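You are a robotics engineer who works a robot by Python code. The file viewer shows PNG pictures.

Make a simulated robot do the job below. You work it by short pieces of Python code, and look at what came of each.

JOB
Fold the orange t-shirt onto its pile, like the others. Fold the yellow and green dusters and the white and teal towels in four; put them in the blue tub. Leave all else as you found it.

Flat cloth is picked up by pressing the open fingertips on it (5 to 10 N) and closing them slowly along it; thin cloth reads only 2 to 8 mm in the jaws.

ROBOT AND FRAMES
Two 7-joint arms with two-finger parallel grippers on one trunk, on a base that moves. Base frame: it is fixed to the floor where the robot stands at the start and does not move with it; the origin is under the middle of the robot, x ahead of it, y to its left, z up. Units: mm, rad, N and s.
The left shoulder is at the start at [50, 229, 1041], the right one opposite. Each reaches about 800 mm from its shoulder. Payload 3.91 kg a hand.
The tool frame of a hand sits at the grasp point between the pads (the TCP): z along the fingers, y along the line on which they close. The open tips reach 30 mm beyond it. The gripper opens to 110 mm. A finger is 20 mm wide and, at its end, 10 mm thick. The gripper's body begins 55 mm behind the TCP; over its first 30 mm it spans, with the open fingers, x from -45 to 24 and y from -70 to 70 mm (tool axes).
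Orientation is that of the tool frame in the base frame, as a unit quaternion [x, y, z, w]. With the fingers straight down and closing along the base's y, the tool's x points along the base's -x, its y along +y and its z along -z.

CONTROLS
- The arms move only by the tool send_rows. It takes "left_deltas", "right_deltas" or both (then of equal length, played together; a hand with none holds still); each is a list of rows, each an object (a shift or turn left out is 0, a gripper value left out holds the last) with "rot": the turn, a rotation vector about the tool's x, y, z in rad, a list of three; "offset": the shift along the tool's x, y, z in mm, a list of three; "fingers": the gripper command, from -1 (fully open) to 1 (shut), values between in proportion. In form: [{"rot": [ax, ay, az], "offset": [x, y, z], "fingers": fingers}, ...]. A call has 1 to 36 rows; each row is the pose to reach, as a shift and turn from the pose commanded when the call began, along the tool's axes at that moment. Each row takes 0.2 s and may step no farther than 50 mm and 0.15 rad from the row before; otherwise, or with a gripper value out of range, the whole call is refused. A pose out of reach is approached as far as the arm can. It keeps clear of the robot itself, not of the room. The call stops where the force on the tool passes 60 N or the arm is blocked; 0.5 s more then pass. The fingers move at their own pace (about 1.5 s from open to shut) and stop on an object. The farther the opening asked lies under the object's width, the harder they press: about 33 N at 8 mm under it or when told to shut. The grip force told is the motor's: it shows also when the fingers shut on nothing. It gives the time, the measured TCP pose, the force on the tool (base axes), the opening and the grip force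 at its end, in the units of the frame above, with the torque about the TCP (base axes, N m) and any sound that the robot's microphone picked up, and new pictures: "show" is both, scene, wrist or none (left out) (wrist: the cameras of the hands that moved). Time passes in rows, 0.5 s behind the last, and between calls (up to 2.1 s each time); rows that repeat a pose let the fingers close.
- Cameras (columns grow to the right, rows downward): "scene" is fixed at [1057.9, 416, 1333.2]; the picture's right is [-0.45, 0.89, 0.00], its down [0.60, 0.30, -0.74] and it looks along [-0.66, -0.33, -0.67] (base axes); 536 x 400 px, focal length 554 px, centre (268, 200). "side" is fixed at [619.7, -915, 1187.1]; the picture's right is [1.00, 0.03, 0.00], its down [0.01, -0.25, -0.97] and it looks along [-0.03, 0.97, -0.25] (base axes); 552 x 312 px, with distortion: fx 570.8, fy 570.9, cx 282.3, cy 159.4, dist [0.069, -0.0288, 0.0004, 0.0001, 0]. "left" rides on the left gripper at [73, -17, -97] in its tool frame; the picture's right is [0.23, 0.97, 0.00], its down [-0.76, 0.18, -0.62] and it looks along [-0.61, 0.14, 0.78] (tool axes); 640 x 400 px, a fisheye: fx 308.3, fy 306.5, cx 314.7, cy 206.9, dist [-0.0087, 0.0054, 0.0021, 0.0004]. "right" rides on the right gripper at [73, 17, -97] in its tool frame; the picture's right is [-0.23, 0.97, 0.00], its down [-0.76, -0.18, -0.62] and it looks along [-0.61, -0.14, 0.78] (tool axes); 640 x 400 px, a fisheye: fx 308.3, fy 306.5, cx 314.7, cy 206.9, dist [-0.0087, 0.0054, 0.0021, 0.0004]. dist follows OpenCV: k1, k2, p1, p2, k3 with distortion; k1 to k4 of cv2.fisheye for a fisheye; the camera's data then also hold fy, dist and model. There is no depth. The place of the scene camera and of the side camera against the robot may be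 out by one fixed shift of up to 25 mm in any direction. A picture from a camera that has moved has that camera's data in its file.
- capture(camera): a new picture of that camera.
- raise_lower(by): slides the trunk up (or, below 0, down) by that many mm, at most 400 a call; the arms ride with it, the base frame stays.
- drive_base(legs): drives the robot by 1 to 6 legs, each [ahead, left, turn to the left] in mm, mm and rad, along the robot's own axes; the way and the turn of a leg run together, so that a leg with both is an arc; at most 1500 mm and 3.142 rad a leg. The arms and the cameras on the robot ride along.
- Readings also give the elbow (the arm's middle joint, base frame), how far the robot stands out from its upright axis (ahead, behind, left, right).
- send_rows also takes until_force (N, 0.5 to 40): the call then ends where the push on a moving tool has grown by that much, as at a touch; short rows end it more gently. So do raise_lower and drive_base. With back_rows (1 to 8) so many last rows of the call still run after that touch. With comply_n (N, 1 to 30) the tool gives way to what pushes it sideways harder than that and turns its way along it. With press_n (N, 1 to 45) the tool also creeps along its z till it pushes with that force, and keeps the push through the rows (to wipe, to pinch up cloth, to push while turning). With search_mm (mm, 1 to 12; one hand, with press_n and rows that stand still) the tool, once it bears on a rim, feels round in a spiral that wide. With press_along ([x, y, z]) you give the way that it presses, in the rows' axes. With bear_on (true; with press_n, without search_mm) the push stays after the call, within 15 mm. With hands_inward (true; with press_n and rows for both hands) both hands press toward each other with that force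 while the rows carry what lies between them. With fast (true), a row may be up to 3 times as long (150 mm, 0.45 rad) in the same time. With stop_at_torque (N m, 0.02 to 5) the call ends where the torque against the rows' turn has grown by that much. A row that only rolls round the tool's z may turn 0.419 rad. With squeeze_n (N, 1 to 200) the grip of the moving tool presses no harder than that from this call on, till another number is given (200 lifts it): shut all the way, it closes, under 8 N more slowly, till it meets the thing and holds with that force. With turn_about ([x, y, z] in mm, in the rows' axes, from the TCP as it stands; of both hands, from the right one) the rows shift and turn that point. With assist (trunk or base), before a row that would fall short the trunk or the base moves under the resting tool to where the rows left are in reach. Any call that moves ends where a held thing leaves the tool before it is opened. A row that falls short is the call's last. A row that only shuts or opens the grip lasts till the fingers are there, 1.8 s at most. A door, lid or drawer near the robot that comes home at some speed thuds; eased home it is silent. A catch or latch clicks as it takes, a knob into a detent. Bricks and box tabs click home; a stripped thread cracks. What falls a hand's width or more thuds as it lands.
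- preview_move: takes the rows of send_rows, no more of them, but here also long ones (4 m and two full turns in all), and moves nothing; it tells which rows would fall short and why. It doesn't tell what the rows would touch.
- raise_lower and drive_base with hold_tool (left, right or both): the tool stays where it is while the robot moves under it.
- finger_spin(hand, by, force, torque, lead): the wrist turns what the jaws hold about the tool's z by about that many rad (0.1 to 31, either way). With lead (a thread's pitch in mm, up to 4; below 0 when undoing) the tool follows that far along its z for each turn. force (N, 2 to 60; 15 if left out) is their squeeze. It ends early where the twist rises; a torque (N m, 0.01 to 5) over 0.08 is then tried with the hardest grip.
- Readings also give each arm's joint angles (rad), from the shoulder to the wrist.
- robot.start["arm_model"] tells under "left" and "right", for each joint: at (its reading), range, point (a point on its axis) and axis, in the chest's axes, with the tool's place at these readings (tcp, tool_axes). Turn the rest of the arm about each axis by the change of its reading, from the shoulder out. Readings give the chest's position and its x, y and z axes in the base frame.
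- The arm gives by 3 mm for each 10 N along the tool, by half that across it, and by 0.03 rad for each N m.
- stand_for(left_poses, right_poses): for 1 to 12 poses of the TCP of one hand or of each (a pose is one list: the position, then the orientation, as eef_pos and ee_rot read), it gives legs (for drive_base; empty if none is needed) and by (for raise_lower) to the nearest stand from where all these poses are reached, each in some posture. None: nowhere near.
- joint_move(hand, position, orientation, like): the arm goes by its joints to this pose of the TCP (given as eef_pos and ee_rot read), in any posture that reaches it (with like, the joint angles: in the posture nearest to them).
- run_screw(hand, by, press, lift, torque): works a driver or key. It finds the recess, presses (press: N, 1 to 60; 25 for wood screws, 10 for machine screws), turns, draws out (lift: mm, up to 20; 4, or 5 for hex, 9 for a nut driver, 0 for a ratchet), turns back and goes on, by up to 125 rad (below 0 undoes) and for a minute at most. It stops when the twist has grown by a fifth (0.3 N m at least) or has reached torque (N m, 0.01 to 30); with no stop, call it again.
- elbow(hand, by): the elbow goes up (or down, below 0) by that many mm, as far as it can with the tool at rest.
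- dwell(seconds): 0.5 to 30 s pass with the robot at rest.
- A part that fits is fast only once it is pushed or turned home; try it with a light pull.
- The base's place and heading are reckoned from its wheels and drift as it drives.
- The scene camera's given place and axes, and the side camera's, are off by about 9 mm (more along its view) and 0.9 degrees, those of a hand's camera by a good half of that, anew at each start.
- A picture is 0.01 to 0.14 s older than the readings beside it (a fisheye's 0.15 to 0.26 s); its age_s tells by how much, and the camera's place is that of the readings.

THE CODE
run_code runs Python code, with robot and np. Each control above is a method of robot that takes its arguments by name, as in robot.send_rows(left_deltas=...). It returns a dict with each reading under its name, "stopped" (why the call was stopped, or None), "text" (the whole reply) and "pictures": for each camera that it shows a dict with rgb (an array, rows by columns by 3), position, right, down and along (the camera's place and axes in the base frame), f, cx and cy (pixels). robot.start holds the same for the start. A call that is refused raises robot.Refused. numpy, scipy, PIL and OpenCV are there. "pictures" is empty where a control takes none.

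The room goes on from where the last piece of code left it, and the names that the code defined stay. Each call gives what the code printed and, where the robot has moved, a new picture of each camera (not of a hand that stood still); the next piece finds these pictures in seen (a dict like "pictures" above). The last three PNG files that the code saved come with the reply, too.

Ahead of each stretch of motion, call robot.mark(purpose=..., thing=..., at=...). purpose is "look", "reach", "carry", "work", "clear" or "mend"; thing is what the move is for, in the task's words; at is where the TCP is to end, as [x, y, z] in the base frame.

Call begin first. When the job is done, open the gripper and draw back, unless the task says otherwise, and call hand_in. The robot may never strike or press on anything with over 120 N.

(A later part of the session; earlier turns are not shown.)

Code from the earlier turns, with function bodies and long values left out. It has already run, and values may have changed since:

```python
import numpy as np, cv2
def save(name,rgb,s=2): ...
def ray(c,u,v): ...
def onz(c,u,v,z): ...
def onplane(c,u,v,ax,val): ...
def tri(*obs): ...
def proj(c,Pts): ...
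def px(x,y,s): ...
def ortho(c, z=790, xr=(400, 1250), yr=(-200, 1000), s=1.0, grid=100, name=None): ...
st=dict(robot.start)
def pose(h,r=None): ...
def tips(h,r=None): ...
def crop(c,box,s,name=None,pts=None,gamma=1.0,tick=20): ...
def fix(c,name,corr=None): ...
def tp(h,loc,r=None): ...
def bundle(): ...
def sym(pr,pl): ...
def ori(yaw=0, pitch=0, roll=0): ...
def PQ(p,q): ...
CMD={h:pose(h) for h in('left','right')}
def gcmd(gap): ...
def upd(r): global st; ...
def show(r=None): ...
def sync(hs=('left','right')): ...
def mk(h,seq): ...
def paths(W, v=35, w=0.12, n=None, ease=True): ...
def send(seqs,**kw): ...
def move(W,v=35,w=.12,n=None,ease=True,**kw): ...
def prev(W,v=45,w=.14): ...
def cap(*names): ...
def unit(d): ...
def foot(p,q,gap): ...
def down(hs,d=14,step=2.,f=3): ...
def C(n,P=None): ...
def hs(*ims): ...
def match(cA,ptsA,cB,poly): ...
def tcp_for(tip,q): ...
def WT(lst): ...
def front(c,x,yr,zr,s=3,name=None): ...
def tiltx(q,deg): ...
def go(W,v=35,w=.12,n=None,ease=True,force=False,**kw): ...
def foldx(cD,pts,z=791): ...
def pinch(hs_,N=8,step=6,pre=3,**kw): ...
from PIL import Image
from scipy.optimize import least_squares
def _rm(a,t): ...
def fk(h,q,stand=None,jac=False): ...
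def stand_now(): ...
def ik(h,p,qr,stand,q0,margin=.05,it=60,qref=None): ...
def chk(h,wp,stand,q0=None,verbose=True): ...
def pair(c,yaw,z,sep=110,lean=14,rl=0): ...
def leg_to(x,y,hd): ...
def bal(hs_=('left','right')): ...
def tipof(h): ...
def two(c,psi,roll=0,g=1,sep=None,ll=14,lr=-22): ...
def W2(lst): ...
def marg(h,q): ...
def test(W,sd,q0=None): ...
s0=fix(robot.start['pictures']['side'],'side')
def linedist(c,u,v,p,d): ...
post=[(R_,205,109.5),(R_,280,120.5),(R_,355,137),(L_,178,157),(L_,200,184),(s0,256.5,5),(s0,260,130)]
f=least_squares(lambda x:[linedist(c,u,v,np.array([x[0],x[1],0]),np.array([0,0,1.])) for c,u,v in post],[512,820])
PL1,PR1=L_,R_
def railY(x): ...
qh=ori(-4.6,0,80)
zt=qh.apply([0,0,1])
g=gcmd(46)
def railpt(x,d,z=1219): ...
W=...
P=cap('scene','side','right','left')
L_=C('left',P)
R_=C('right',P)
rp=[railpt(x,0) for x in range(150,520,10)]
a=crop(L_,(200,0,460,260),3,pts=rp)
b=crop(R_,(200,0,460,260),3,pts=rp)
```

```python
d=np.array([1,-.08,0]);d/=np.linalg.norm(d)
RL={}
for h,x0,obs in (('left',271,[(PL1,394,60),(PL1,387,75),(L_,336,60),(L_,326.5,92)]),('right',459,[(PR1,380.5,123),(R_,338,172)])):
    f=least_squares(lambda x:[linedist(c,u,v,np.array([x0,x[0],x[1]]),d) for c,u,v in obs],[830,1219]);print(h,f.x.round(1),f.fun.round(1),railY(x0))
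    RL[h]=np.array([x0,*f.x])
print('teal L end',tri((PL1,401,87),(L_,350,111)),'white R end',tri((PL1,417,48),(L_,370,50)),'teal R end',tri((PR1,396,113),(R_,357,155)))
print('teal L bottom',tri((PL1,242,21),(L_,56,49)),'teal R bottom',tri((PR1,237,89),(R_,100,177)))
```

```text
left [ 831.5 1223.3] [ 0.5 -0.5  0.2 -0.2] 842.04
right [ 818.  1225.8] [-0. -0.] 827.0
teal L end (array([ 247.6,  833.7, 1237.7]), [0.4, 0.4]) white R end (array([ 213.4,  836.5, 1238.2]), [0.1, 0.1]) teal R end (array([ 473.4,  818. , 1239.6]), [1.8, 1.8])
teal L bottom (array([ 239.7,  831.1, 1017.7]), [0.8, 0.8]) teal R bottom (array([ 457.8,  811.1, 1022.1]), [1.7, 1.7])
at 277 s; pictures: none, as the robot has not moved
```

```python
qh=ori(-4.6,0,70);zt=qh.apply([0,0,1])
RL['left']=RL['left']+np.array([-2,.16,0]);RL['right']=RL['right']+np.array([-7,.56,0])
g=gcmd(42)
W={h:WT([(RL[h]-18*zt+[0,0,-2],ori(-4.6,0,73),g),(RL[h]+8*zt,qh,g)]) for h in RL}
r=go(W,v=9,w=.06,until_force=6);show()
P=cap('right','left');L_=C('left',P);R_=C('right',P)
a=crop(L_,(200,0,460,260),3);b=crop(R_,(200,0,460,260),3);Image.fromarray(hs(a,b)).save('a.png')
if not r['stopped']:
    robot.mark(purpose='work',thing='teal towel',at=list(CMD['left'][0]))
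    r=send({h:[(CMD[h][0],CMD[h][1],1.)]*2 for h in RL},squeeze_n=8,comply_n=3);show()
    P=cap('right','left');L_=C('left',P);R_=C('right',P)
    a=crop(L_,(200,0,460,260),3);b=crop(R_,(200,0,460,260),3);Image.fromarray(hs(a,b)).save('b.png')
```

```text
t 279.3 stopped: None
left [ 268.4  810.3 1232. ] F [0.9, 0.2, -1.0] gap 41.0 gf 0.0 elb [ -36.  606. 1372.] q [ 2.39  0.72 -2.19  2.1   0.82 -1.37  0.24]
right [ 450.5  799.  1233.6] F [1.2, -0.5, 1.2] gap 41.0 gf 0.0 elb [ 646.  409. 1336.] q [ 2.04  0.24 -1.85  1.6  -2.35  0.9  -0.08]
t 281.4 stopped: None
left [ 268.2  809.9 1231. ] F [1.4, -2.7, -1.1] gap 21.8 gf 7.7 elb [ -36.  606. 1372.] q [ 2.39  0.72 -2.19  2.1   0.82 -1.37  0.23]
right [ 450.5  798.7 1232.8] F [1.2, -1.3, 1.2] gap 22.7 gf 5.5 elb [ 646.  409. 1337.] q [ 2.05  0.24 -1.85  1.6  -2.34  0.9  -0.08]
at 281 s; pictures: scene, right, left, side, a.png, b.png
```

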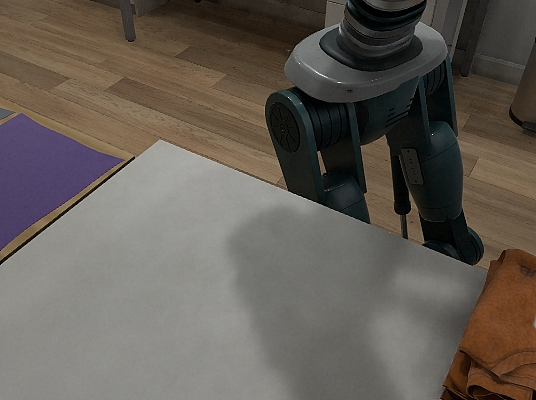

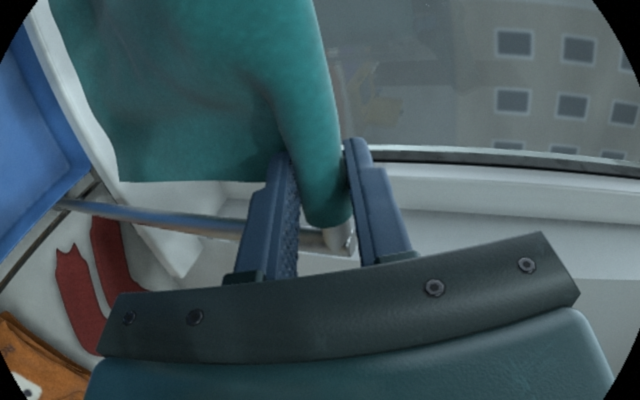

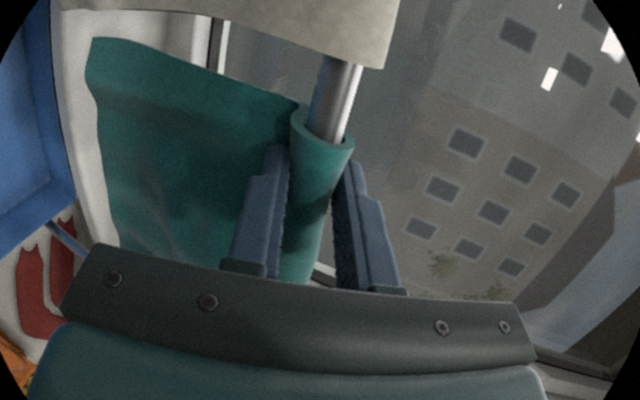

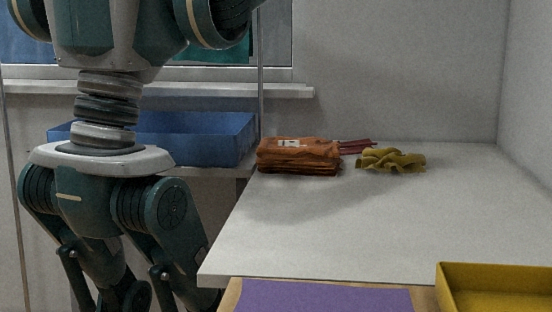

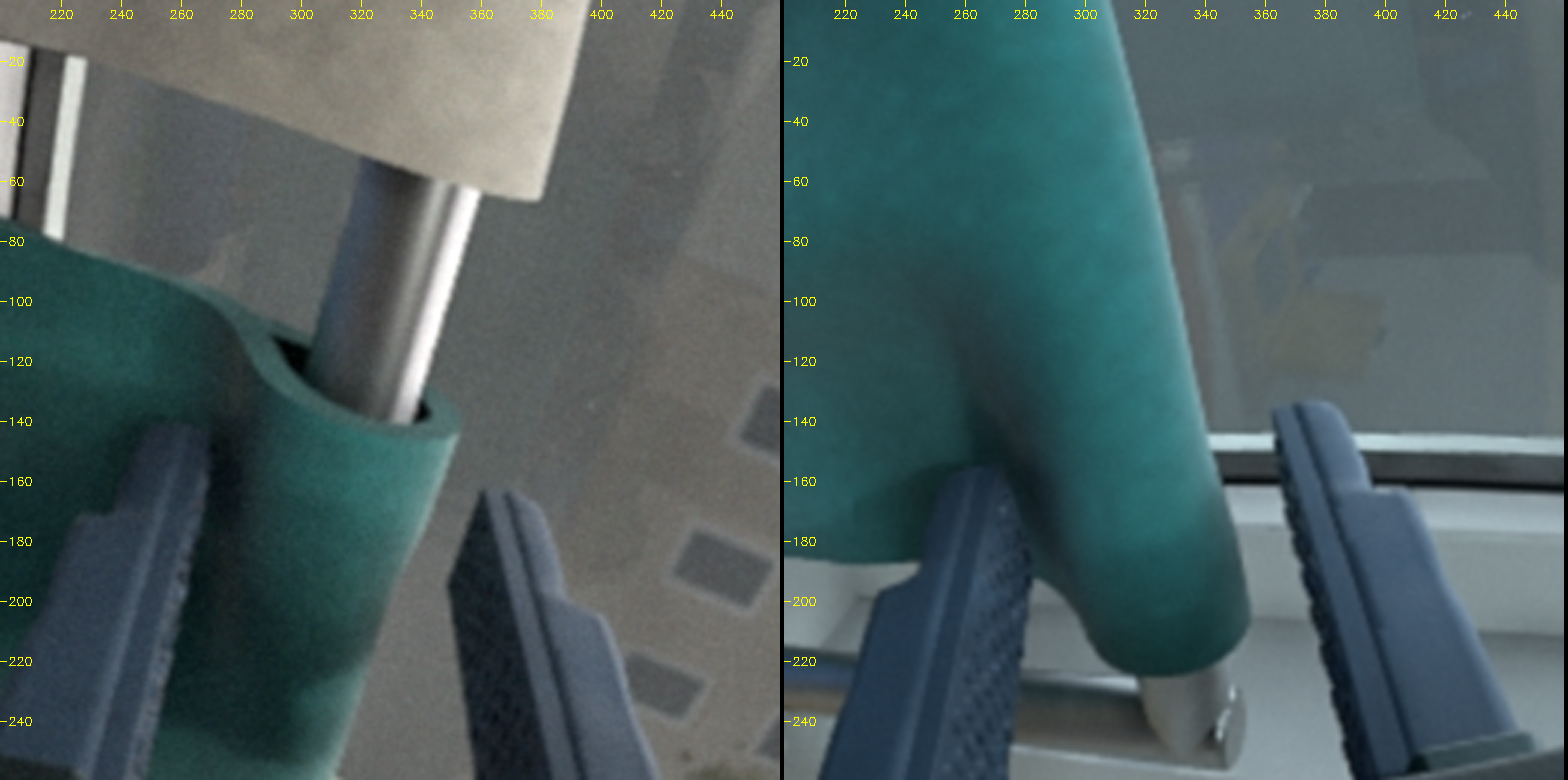

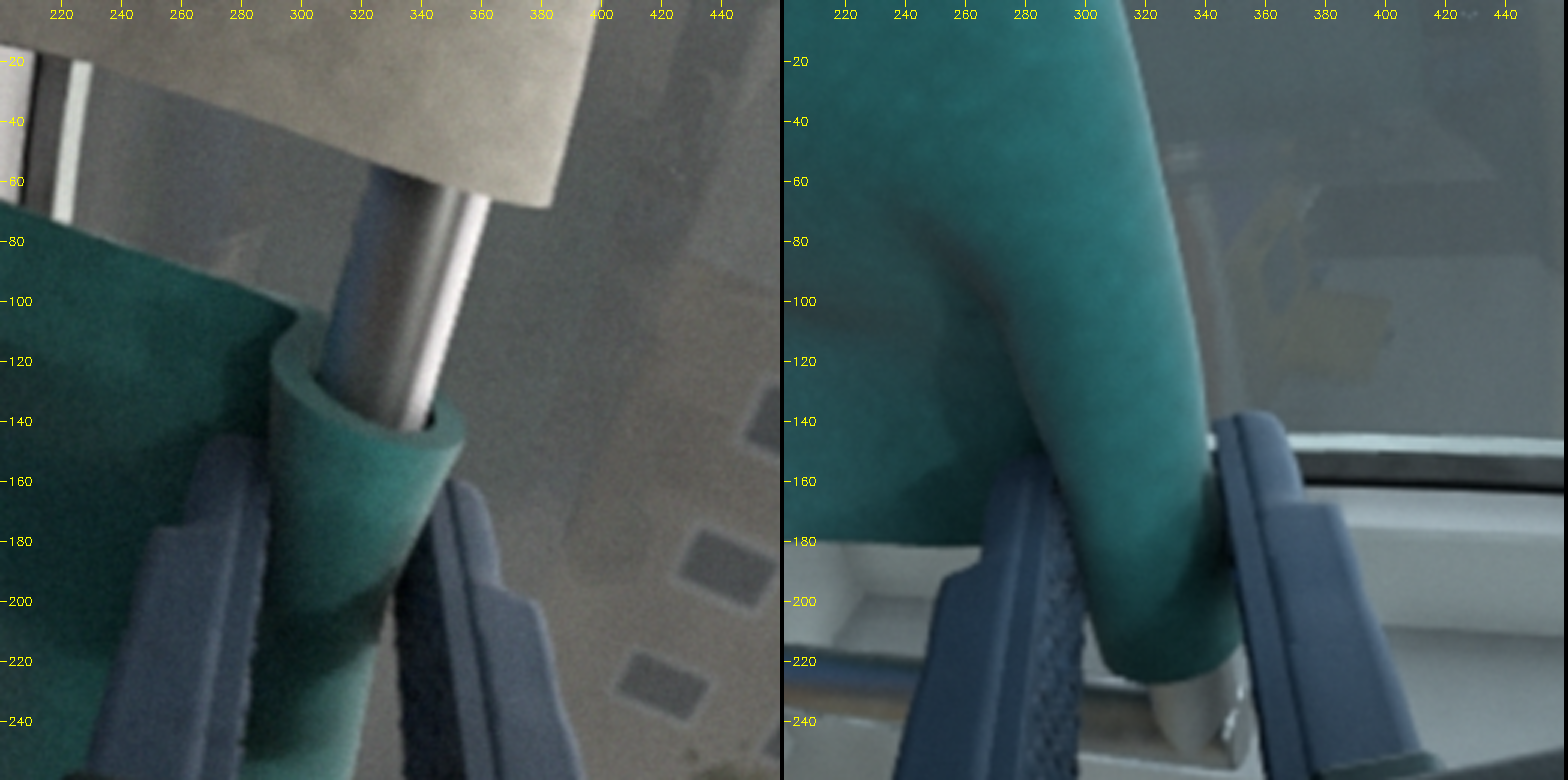

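```python
seqs={h:[(CMD[h][0]-zt*d,CMD[h][1],1.) for d in (2,4,6,8,10,12,13.5,15,16.5,18,20,22,25,28)] for h in RL}
r=send(seqs,squeeze_n=9);show()
P=cap('right','left');L_=C('left',P);R_=C('right',P)
a=crop(L_,(200,0,460,260),3);b=crop(R_,(200,0,460,260),3);Image.fromarray(hs(a,b)).save('b.png')
```

```text
t 285.0 stopped: None
left [ 265.9  784.8 1241.8] F [0.9, 0.3, -0.8] gap 6.4 gf 9.2 elb [ -41.  600. 1378.] q [ 2.43  0.72 -2.15  2.17  0.87 -1.43  0.24]
right [ 448.1  772.1 1243. ] F [1.3, -0.3, 1.1] gap 12.5 gf 5.7 elb [ 657.  395. 1345.] q [ 2.08  0.29 -1.83  1.71 -2.34  0.96 -0.06]
at 285 s; pictures: scene, right, left, side, b.png
```

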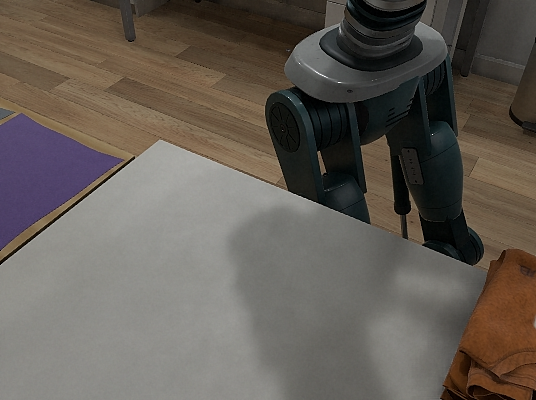

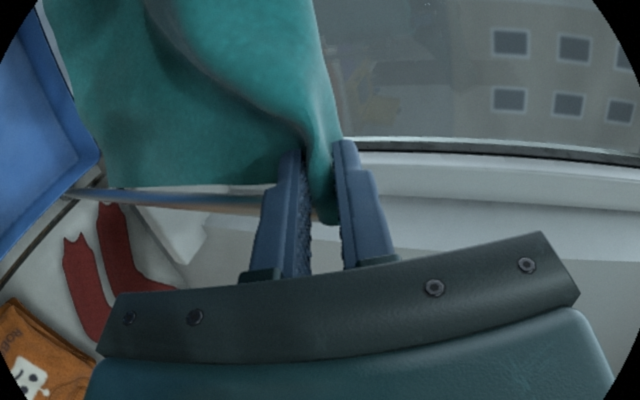

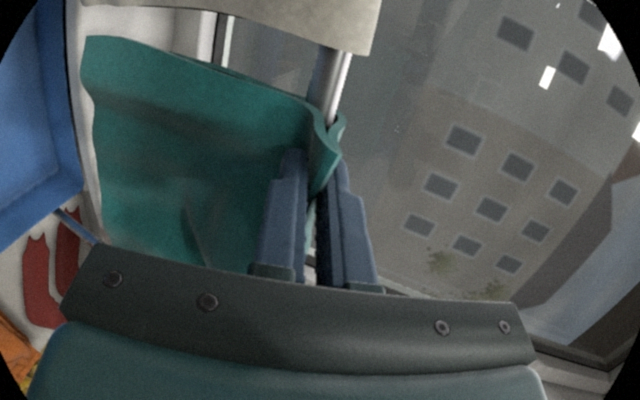

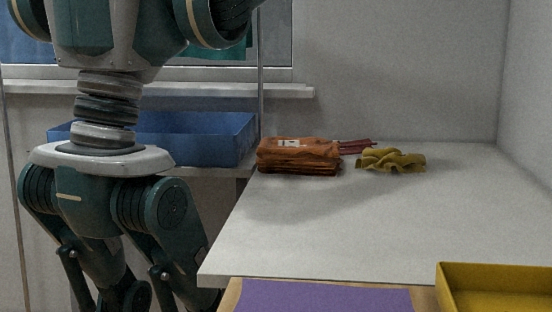

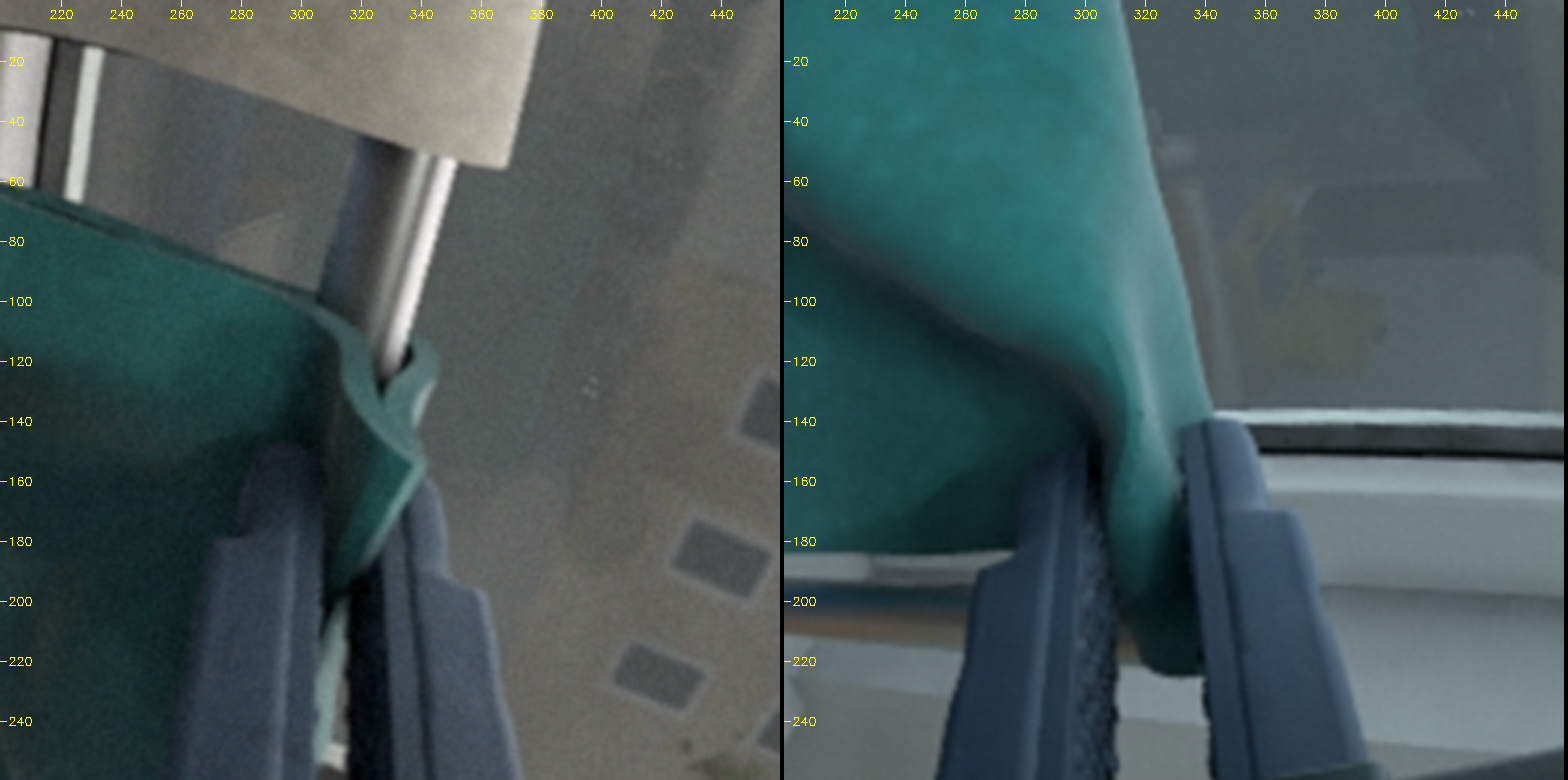

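```python
robot.mark(purpose='carry',thing='teal towel',at=[255,620,1320])
r=send({h:[(CMD[h][0],CMD[h][1],1.)] for h in RL},squeeze_n=200);show()
c0=(tipof('left')+tipof('right'))/2;SEP=np.linalg.norm((tipof('left')-tipof('right'))[:2]);print(c0,SEP)
k=dict(ll=0,lr=0)
lst=[two([c0[0]-4,760,1258],-4.6,58,**k),two([c0[0]-8,695,1290],-4.6,35,**k),two([c0[0]-4,630,1300],-6,12,**k)]
W=W2(lst);chk('left',W['left'],stand_now());chk('right',W['right'],stand_now())
r=go(W,v=20,w=.09);show()
P=cap('scene','side','right','left')
```

```text
t 285.8 stopped: None
left [ 266.1  784.9 1241.7] F [1.0, 0.3, -1.0] gap 6.4 gf 8.8 elb [ -41.  600. 1378.] q [ 2.43  0.72 -2.15  2.17  0.87 -1.43  0.24]
right [ 448.5  772.4 1242.9] F [1.2, -0.4, 1.3] gap 8.0 gf 30.3 elb [ 657.  395. 1345.] q [ 2.08  0.29 -1.83  1.71 -2.34  0.96 -0.06]
[ 359.53136401  806.74297526 1232.01501262] 182.55820944096862
l [ 263.  742. 1274.] err 0 0.00 q [ 2.54  0.73 -2.03  2.13  1.27 -1.47  0.08] elb [ -50.  578. 1398.] wr [ 250.  581. 1375.]
l [ 259.  685. 1315.] err 0 0.00 q [ 2.62  0.69 -1.89  1.9   1.82 -1.63 -0.14] elb [ -45.  562. 1417.] wr [ 250.  576. 1470.]
l [ 264.  633. 1329.] err 0 0.00 q [ 2.59  0.62 -1.82  1.7   2.22 -1.79 -0.21] elb [ -25.  565. 1423.] wr [ 260.  594. 1515.]
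r [ 444.  727. 1276.] err 0 0.00 q [ 2.23  0.32 -1.77  1.72 -1.91  1.04 -0.29] elb [ 656.  367. 1382.] wr [ 431.  567. 1377.]
r [ 441.  671. 1317.] err 0 0.00 q [ 2.33  0.29 -1.66  1.52 -1.33  1.36 -0.65] elb [ 639.  353. 1409.] wr [ 432.  561. 1472.]
r [ 446.  614. 1331.] err 0 0.00 q [ 2.35  0.24 -1.63  1.32 -1.01  1.73 -0.75] elb [ 623.  357. 1417.] wr [ 441.  575. 1517.]
t 288.9 stopped: None
left [ 264.   633.5 1330.1] F [0.1, 0.0, -0.5] gap 6.1 gf 8.1 elb [ -23.  570. 1419.] q [ 2.56  0.62 -1.78  1.7   2.2  -1.82 -0.2 ]
right [ 446.5  614.1 1332. ] F [0.4, -0.5, 0.0] gap 5.8 gf 23.6 elb [ 627.  363. 1409.] q [ 2.31  0.24 -1.57  1.32 -1.05  1.76 -0.74]
at 289 s; pictures: scene, right, left, side
```

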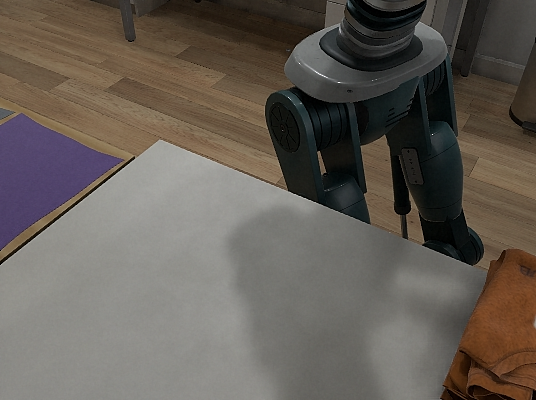

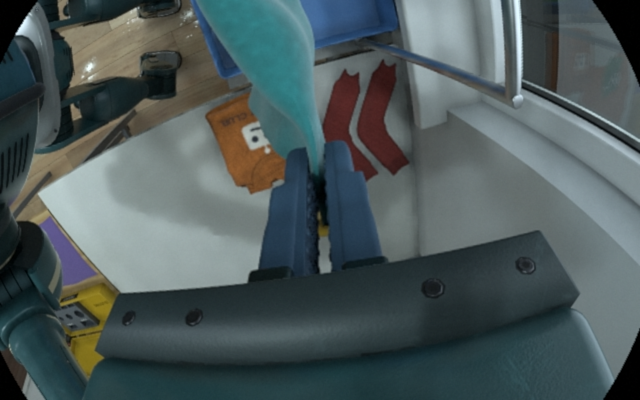

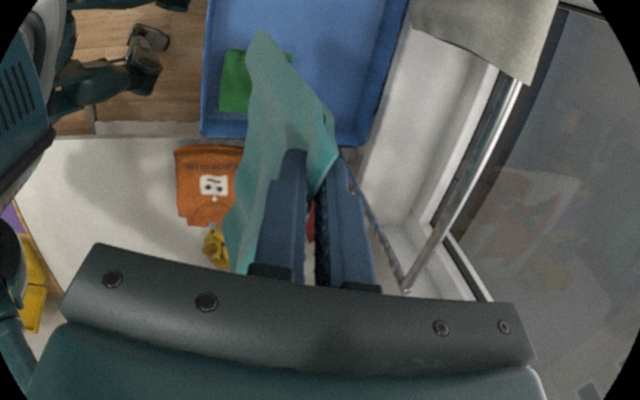

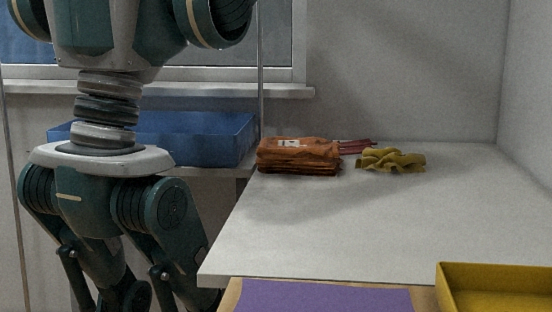

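```python
robot.mark(purpose='carry',thing='teal towel',at=[780,340,1020])
r=robot.drive_base(legs=[leg_to(262,225,10)]);upd(r);sync()
r=robot.raise_lower(by=-170);upd(r);sync();show();print(stand_now(),tipof('left'),tipof('right'))
P=cap('scene','side','right','left')
crop(C('side',P),(220,0,400,180),5,'c.png',gamma=.8)
```

```text
t 294.5 stopped: None
left [ 603.7  443.  1160.5] F [0.1, -0.2, -0.5] gap 6.1 gf 8.0 elb [ 391.  647. 1249.] q [ 2.56  0.62 -1.78  1.7   2.2  -1.82 -0.2 ]
right [ 688.8  281.2 1162.5] F [-0.5, -1.0, 0.2] gap 5.4 gf 22.1 elb [ 581.   -7. 1239.] q [ 2.31  0.24 -1.57  1.31 -1.05  1.77 -0.75]
(261.8, 224.8, np.float64(9.677077942182141), 1031.8) [ 609.18534241  445.9567095  1131.1543208 ] [ 694.07745658  284.09246427 1133.10982983]
at 295 s; pictures: scene, right, left, side, c.png
```

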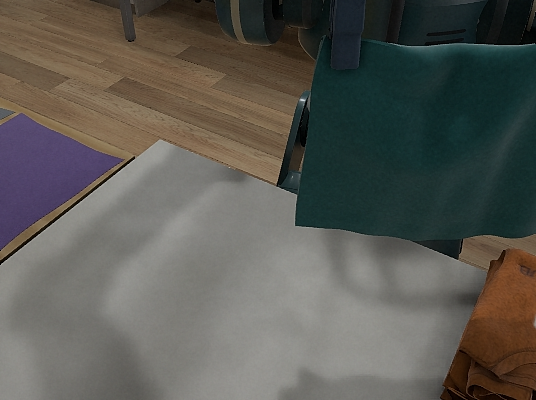

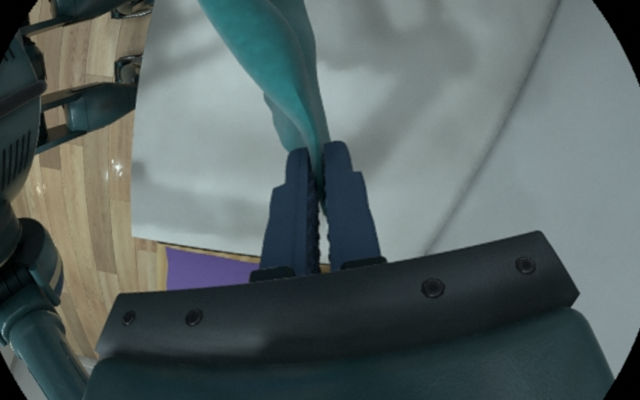

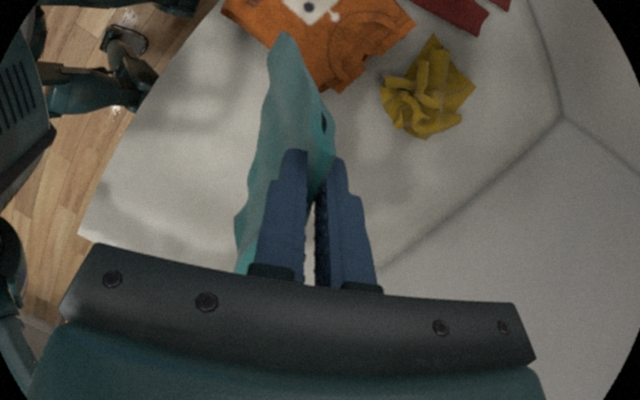

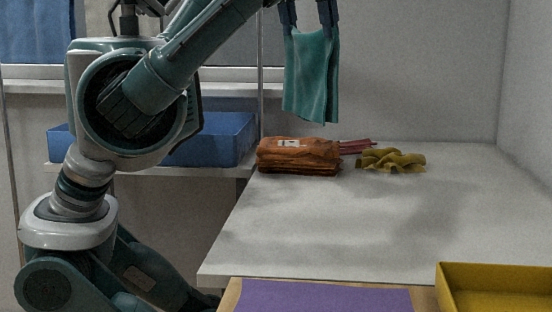

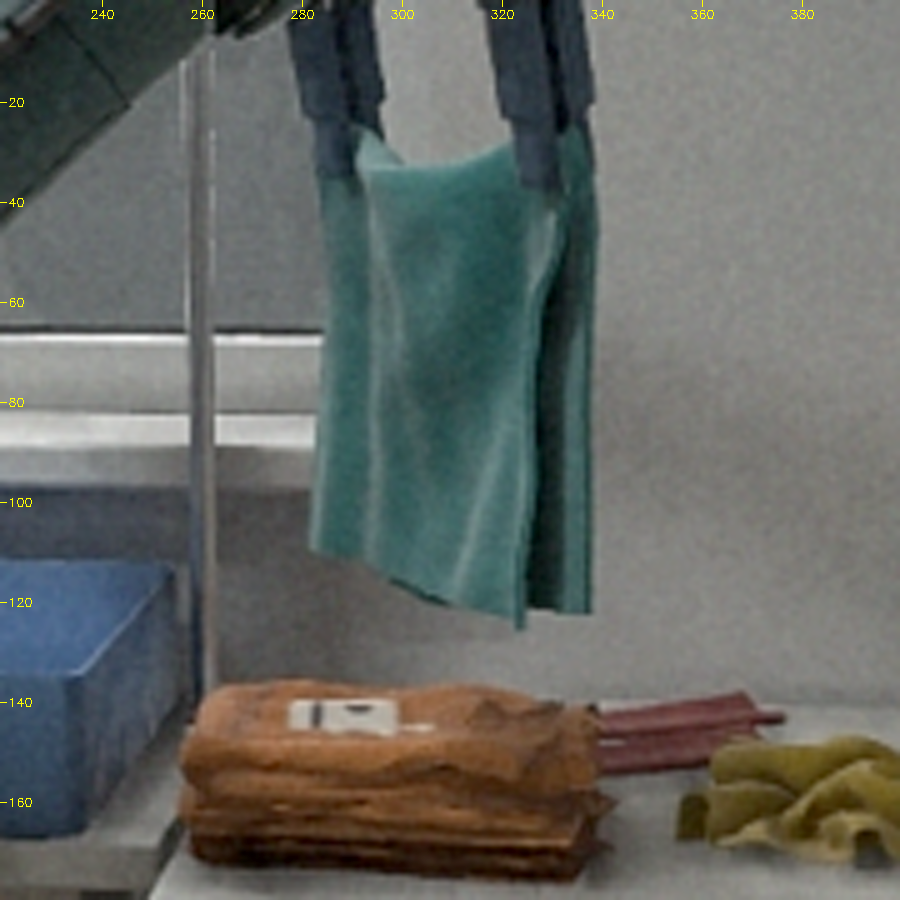

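```python
SEP=186
lst=[two([740,300,1075],-80,16,**k),two([805,256,1000],-90,22,**k),two([782,255,950],-90,24,**k),two([705,255,868],-90,26,**k),two([635,255,818],-90,24,**k),two([597,255,803],-90,20,**k)]
W=W2(lst);print(test(W,stand_now(),{h:st[h+'_joint angles'] for h in W}))
r=go(W,v=28,w=.11);show()
P=cap('scene','side','right','left')
ortho(C('scene',P),z=790,xr=(500,860),yr=(80,440),s=2.2,grid=20,name='a.png')
crop(C('side',P),(240,150,400,240),6,'c.png',gamma=.8)
```

```text
[('l', 0, np.float64(0.17)), ('r', 23, np.float64(0.1))]
t 299.5 stopped: None
left [586.4 348.4 830.3] F [0.7, 0.1, -0.4] gap 6.1 gf 8.5 elb [ 514.  614. 1150.] q [ 2.02  0.43 -2.08  2.35  1.29 -1.12  0.23]
right [586.3 161.6 832.4] F [-0.2, -0.6, 0.1] gap 5.4 gf 21.6 elb [ 627.  -96. 1126.] q [ 1.96  0.56 -2.01  2.5  -1.87  1.35  0.56]
at 299 s; pictures: scene, right, left, side, a.png, c.png
```

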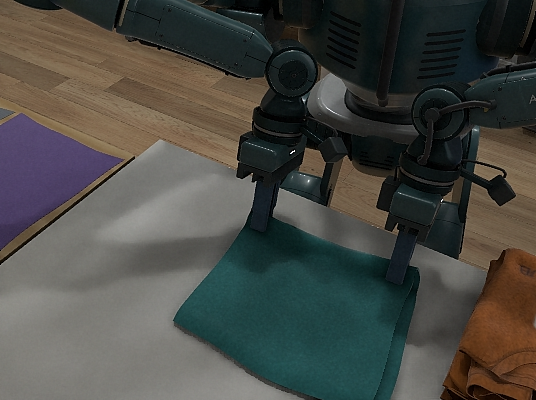

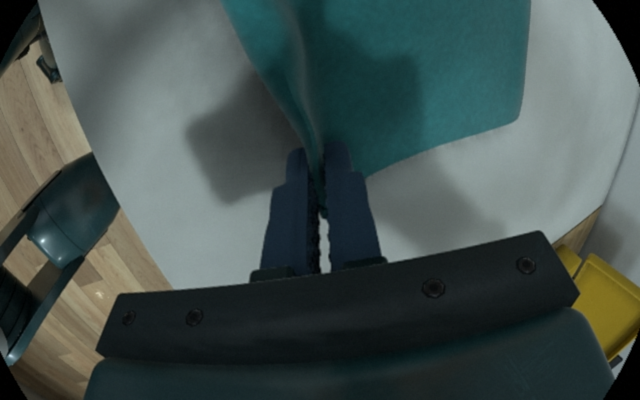

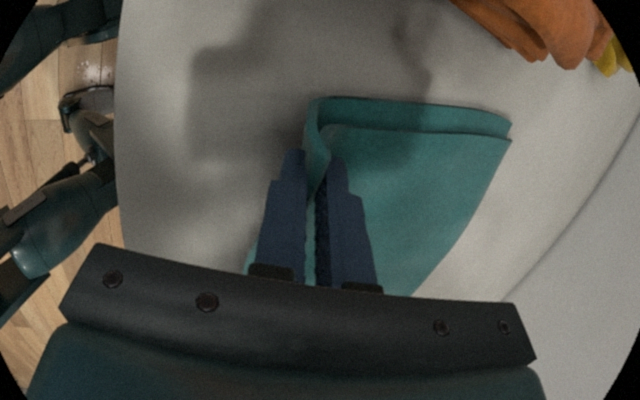

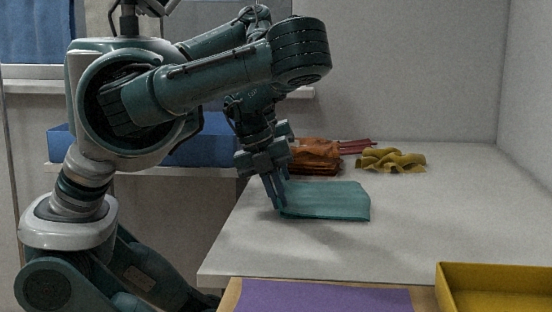

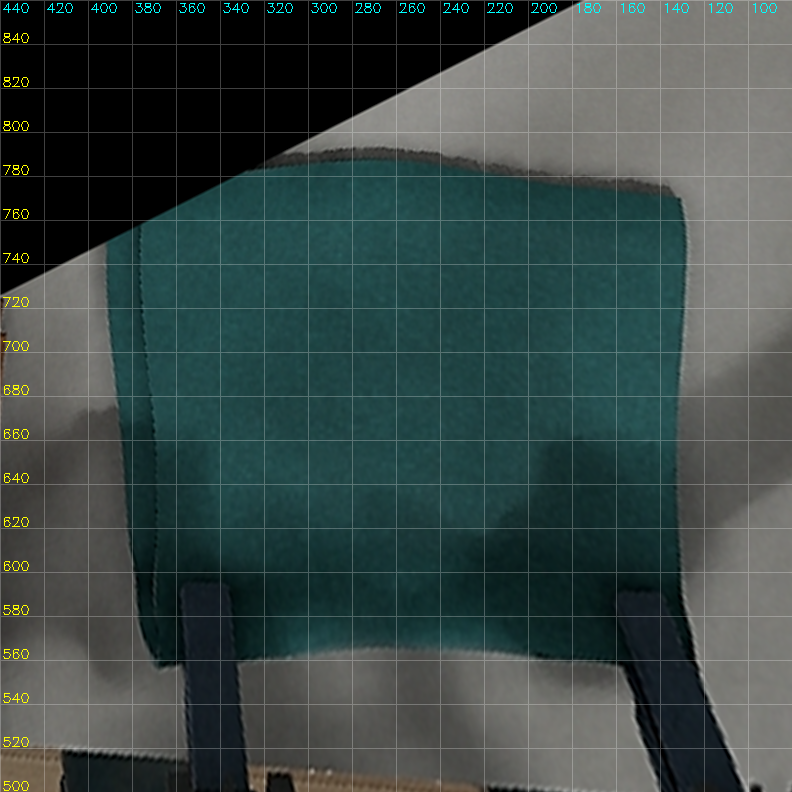

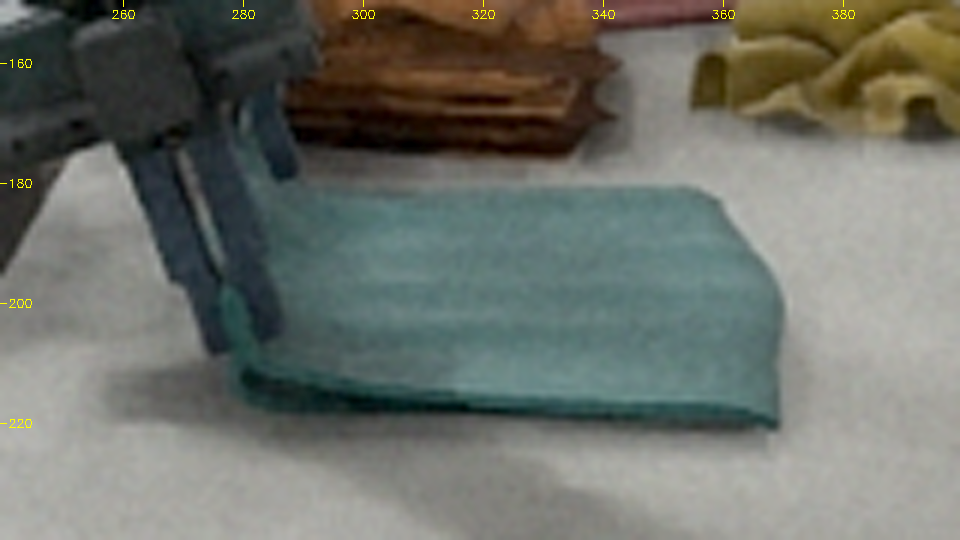

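```python
robot.mark(purpose='clear',thing='teal towel',at=[586,348,870])
r=go(W2([two([590,255,803],-90,15,g=gcmd(20),**k),two([584,255,808],-90,11,g=gcmd(34),**k)]),v=5,w=.06)
robot.mark(purpose='reach',thing='teal towel',at=[598,259,850])
g=gcmd(44)
lst=[two([590,255,838],-88,6,g=g,**k),two([650,250,860],-45,0,g=g,ll=3,lr=-4,sep=180),two([680,259,835],0,0,g=g,ll=6,lr=-8,sep=160)]
W=W2(lst);r=go(W,v=28,w=.13);show()
P=cap('scene','side','right','left')
a=hs(*[ortho(C(n,P),z=790,xr=(540,840),yr=(90,430),s=1.7,grid=20) for n in('left','right','scene')]);Image.fromarray(a).save('a.png')
```

```text
t 304.1 stopped: None
left [597.3 259.5 863.8] F [-0.1, 0.2, -0.3] gap 43.8 gf 0.0 elb [ 526.  516. 1202.] q [ 2.18  0.1  -2.04  1.99  1.92 -1.01  1.51]
right [763.9 259.4 866.2] F [-0.4, -0.9, 0.3] gap 44.2 gf 0.1 elb [ 657.   -9. 1076.] q [ 1.73  0.28 -1.74  1.31 -1.26  1.54 -1.98]
at 304 s; pictures: scene, right, left, side, a.png
```

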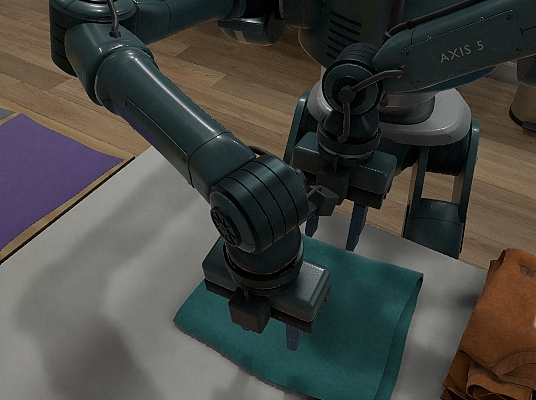

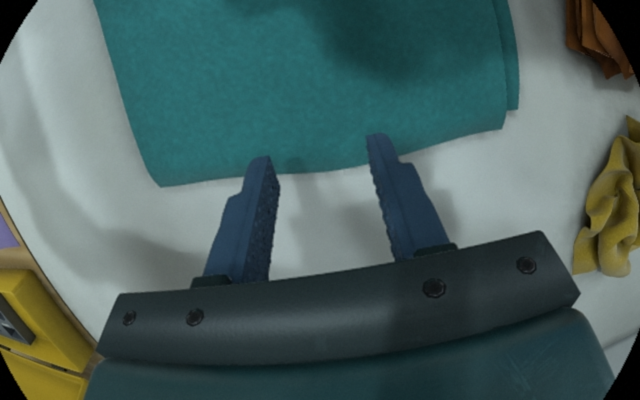

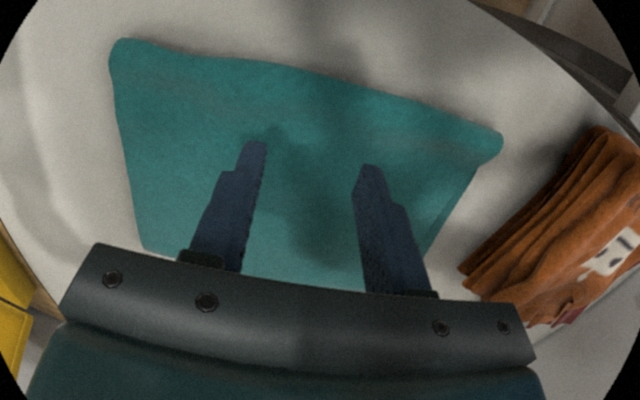

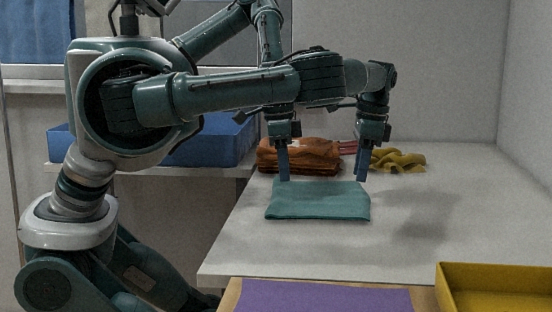

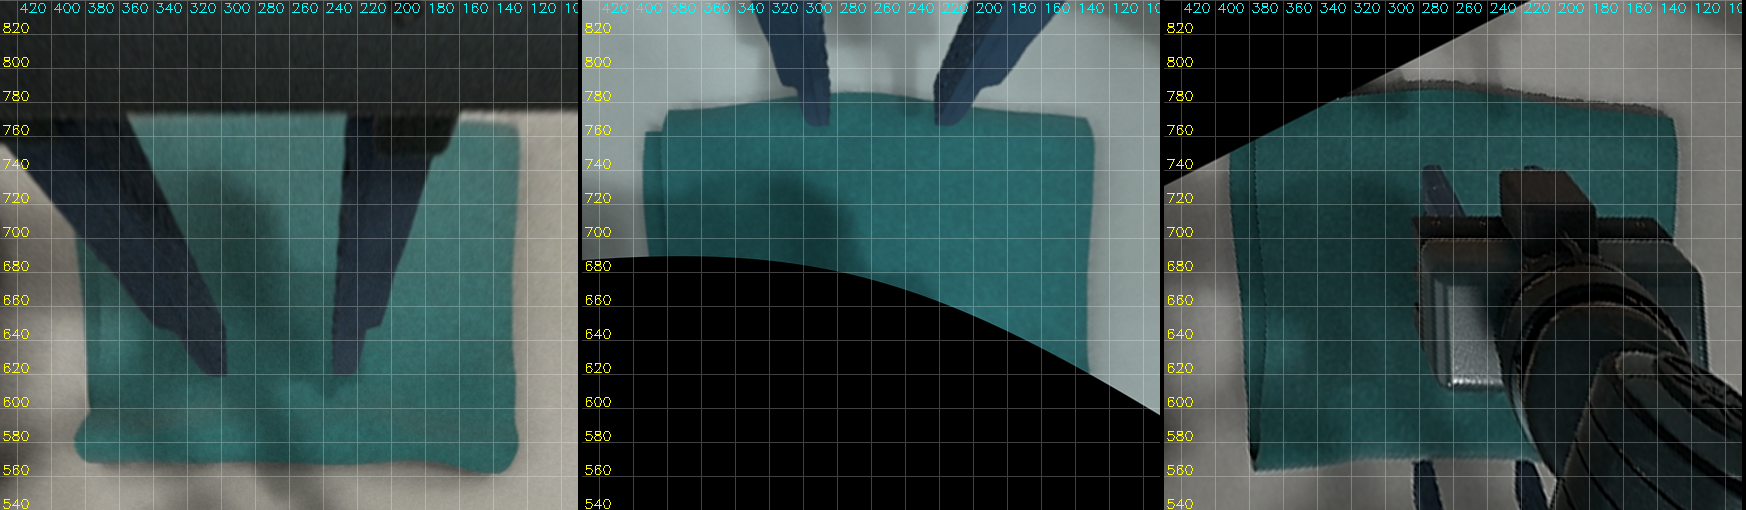

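```python
k=dict(ll=8,lr=-10);SEP=150
r=go(W2([two([672,258,815],2,0,g=g,**k),two([671,257.5,798],2,0,g=g,**k)]),v=16)
r=down(['left','right'],d=14);show()
robot.mark(purpose='work',thing='teal towel',at=[592,255,818])
r=pinch(['left','right'],N=8);show()
P=cap('scene','side','right','left')
crop(C('side',P),(240,150,400,240),6,'c.png',gamma=.8)
```

```text
t 306.9 stopped: stopped in row 6 (left hand): the force on the tool changed by as much as was asked; the commanded pose now lies on the row's line, as far along as the tool got
left [591.6 254.9 820.1] F [0.5, 0.2, 2.0] gap 43.8 gf 0.0 elb [ 537.  491. 1191.] q [ 2.14  0.01 -2.13  2.02  1.78 -0.9   1.68]
right [751.2 260.1 822.1] F [0.0, -1.2, 1.5] gap 44.2 gf 0.1 elb [ 659.   -9. 1052.] q [ 1.65  0.28 -1.77  1.33 -1.29  1.49 -1.99]
t 315.8 stopped: None
left [592.1 254.7 818.3] F [0.6, 1.2, 9.8] gap 7.0 gf 5.5 elb [ 539.  491. 1189.] q [ 2.14  0.01 -2.13  2.02  1.77 -0.9   1.68]
right [750.  260.5 820. ] F [-1.2, -1.2, 7.8] gap 9.0 gf 29.6 elb [ 659.  -10. 1050.] q [ 1.64  0.29 -1.76  1.34 -1.3   1.48 -2.  ]
at 316 s; pictures: scene, right, left, side, c.png
```

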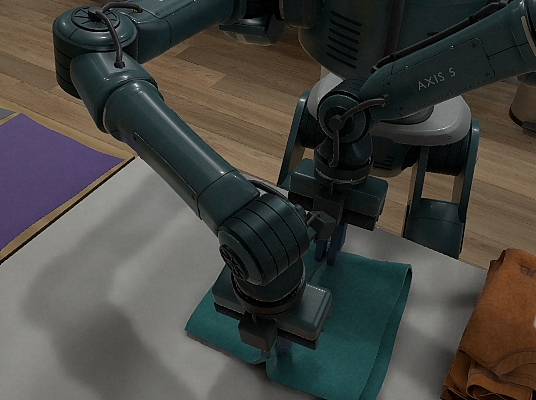

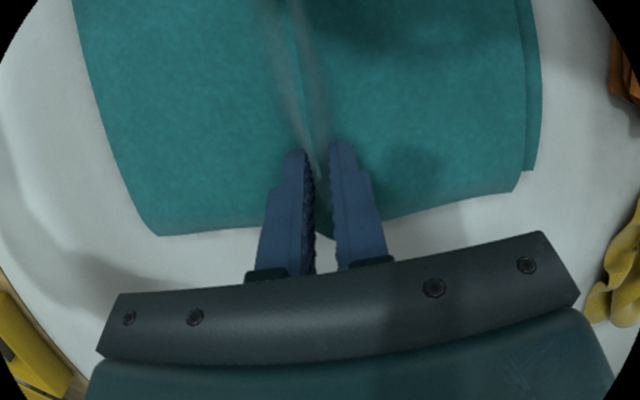

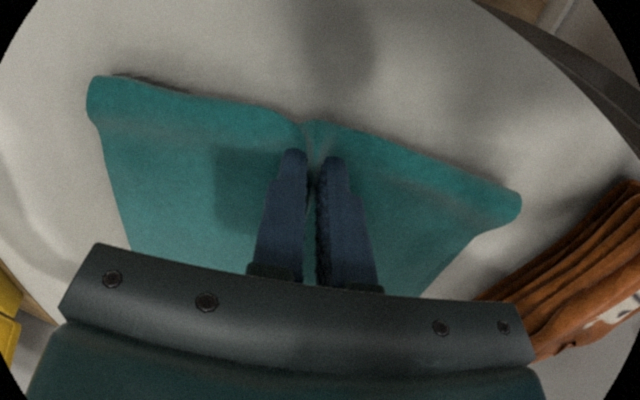

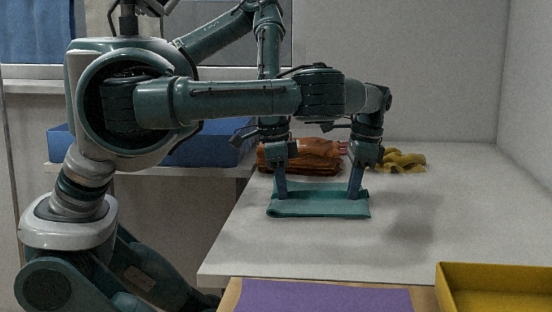

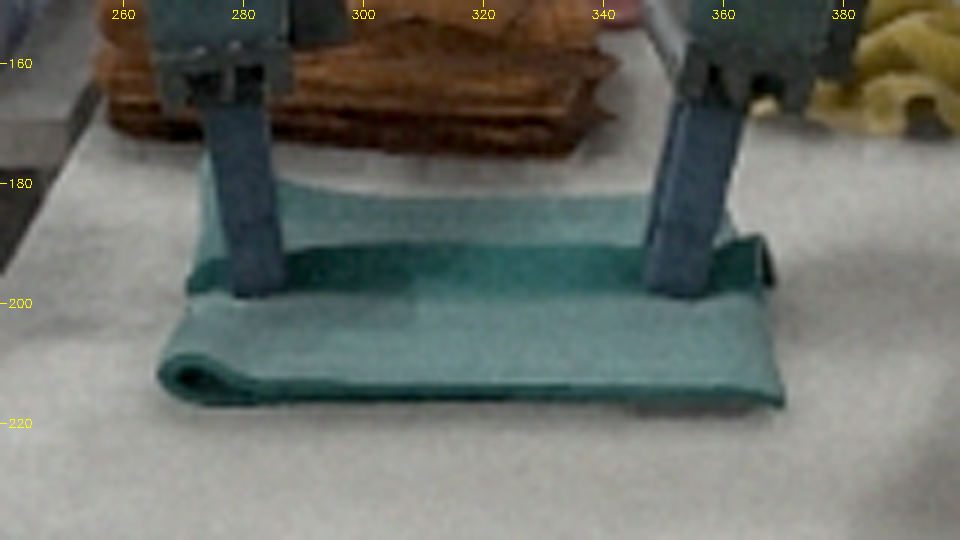

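```python
print('bin',onz(C('scene'),520,125,0).round())
robot.mark(purpose='carry',thing='teal towel',at=[95,720,1000])
c0=(tipof('left')+tipof('right'))/2;SEP=np.linalg.norm((tipof('left')-tipof('right'))[:2])+1.5
r=go(W2([two([c0[0],c0[1],835],2,**k),two([c0[0]-6,c0[1]-4,945],-6,**k)]),v=25)
r=robot.raise_lower(by=75);upd(r);sync();show()
P=cap('scene','side','right','left')
crop(C('side',P),(240,60,400,180),6,'c.png',gamma=.8)
```

```text
bin [-1156.   490.     0.]
t 319.3 stopped: None
left [ 586.1  262.3 1048.7] F [2.1, -0.4, -0.6] gap 4.2 gf 32.9 elb [ 486.  546. 1315.] q [ 2.33  0.22 -1.83  1.97  2.12 -1.22  1.31]
right [ 744.2  244.9 1048.2] F [-2.4, -0.7, -0.1] gap 8.6 gf 27.7 elb [ 644.  -26. 1199.] q [ 1.89  0.33 -1.64  1.33 -1.11  1.72 -1.84]
at 319 s; pictures: scene, right, left, side, c.png
```

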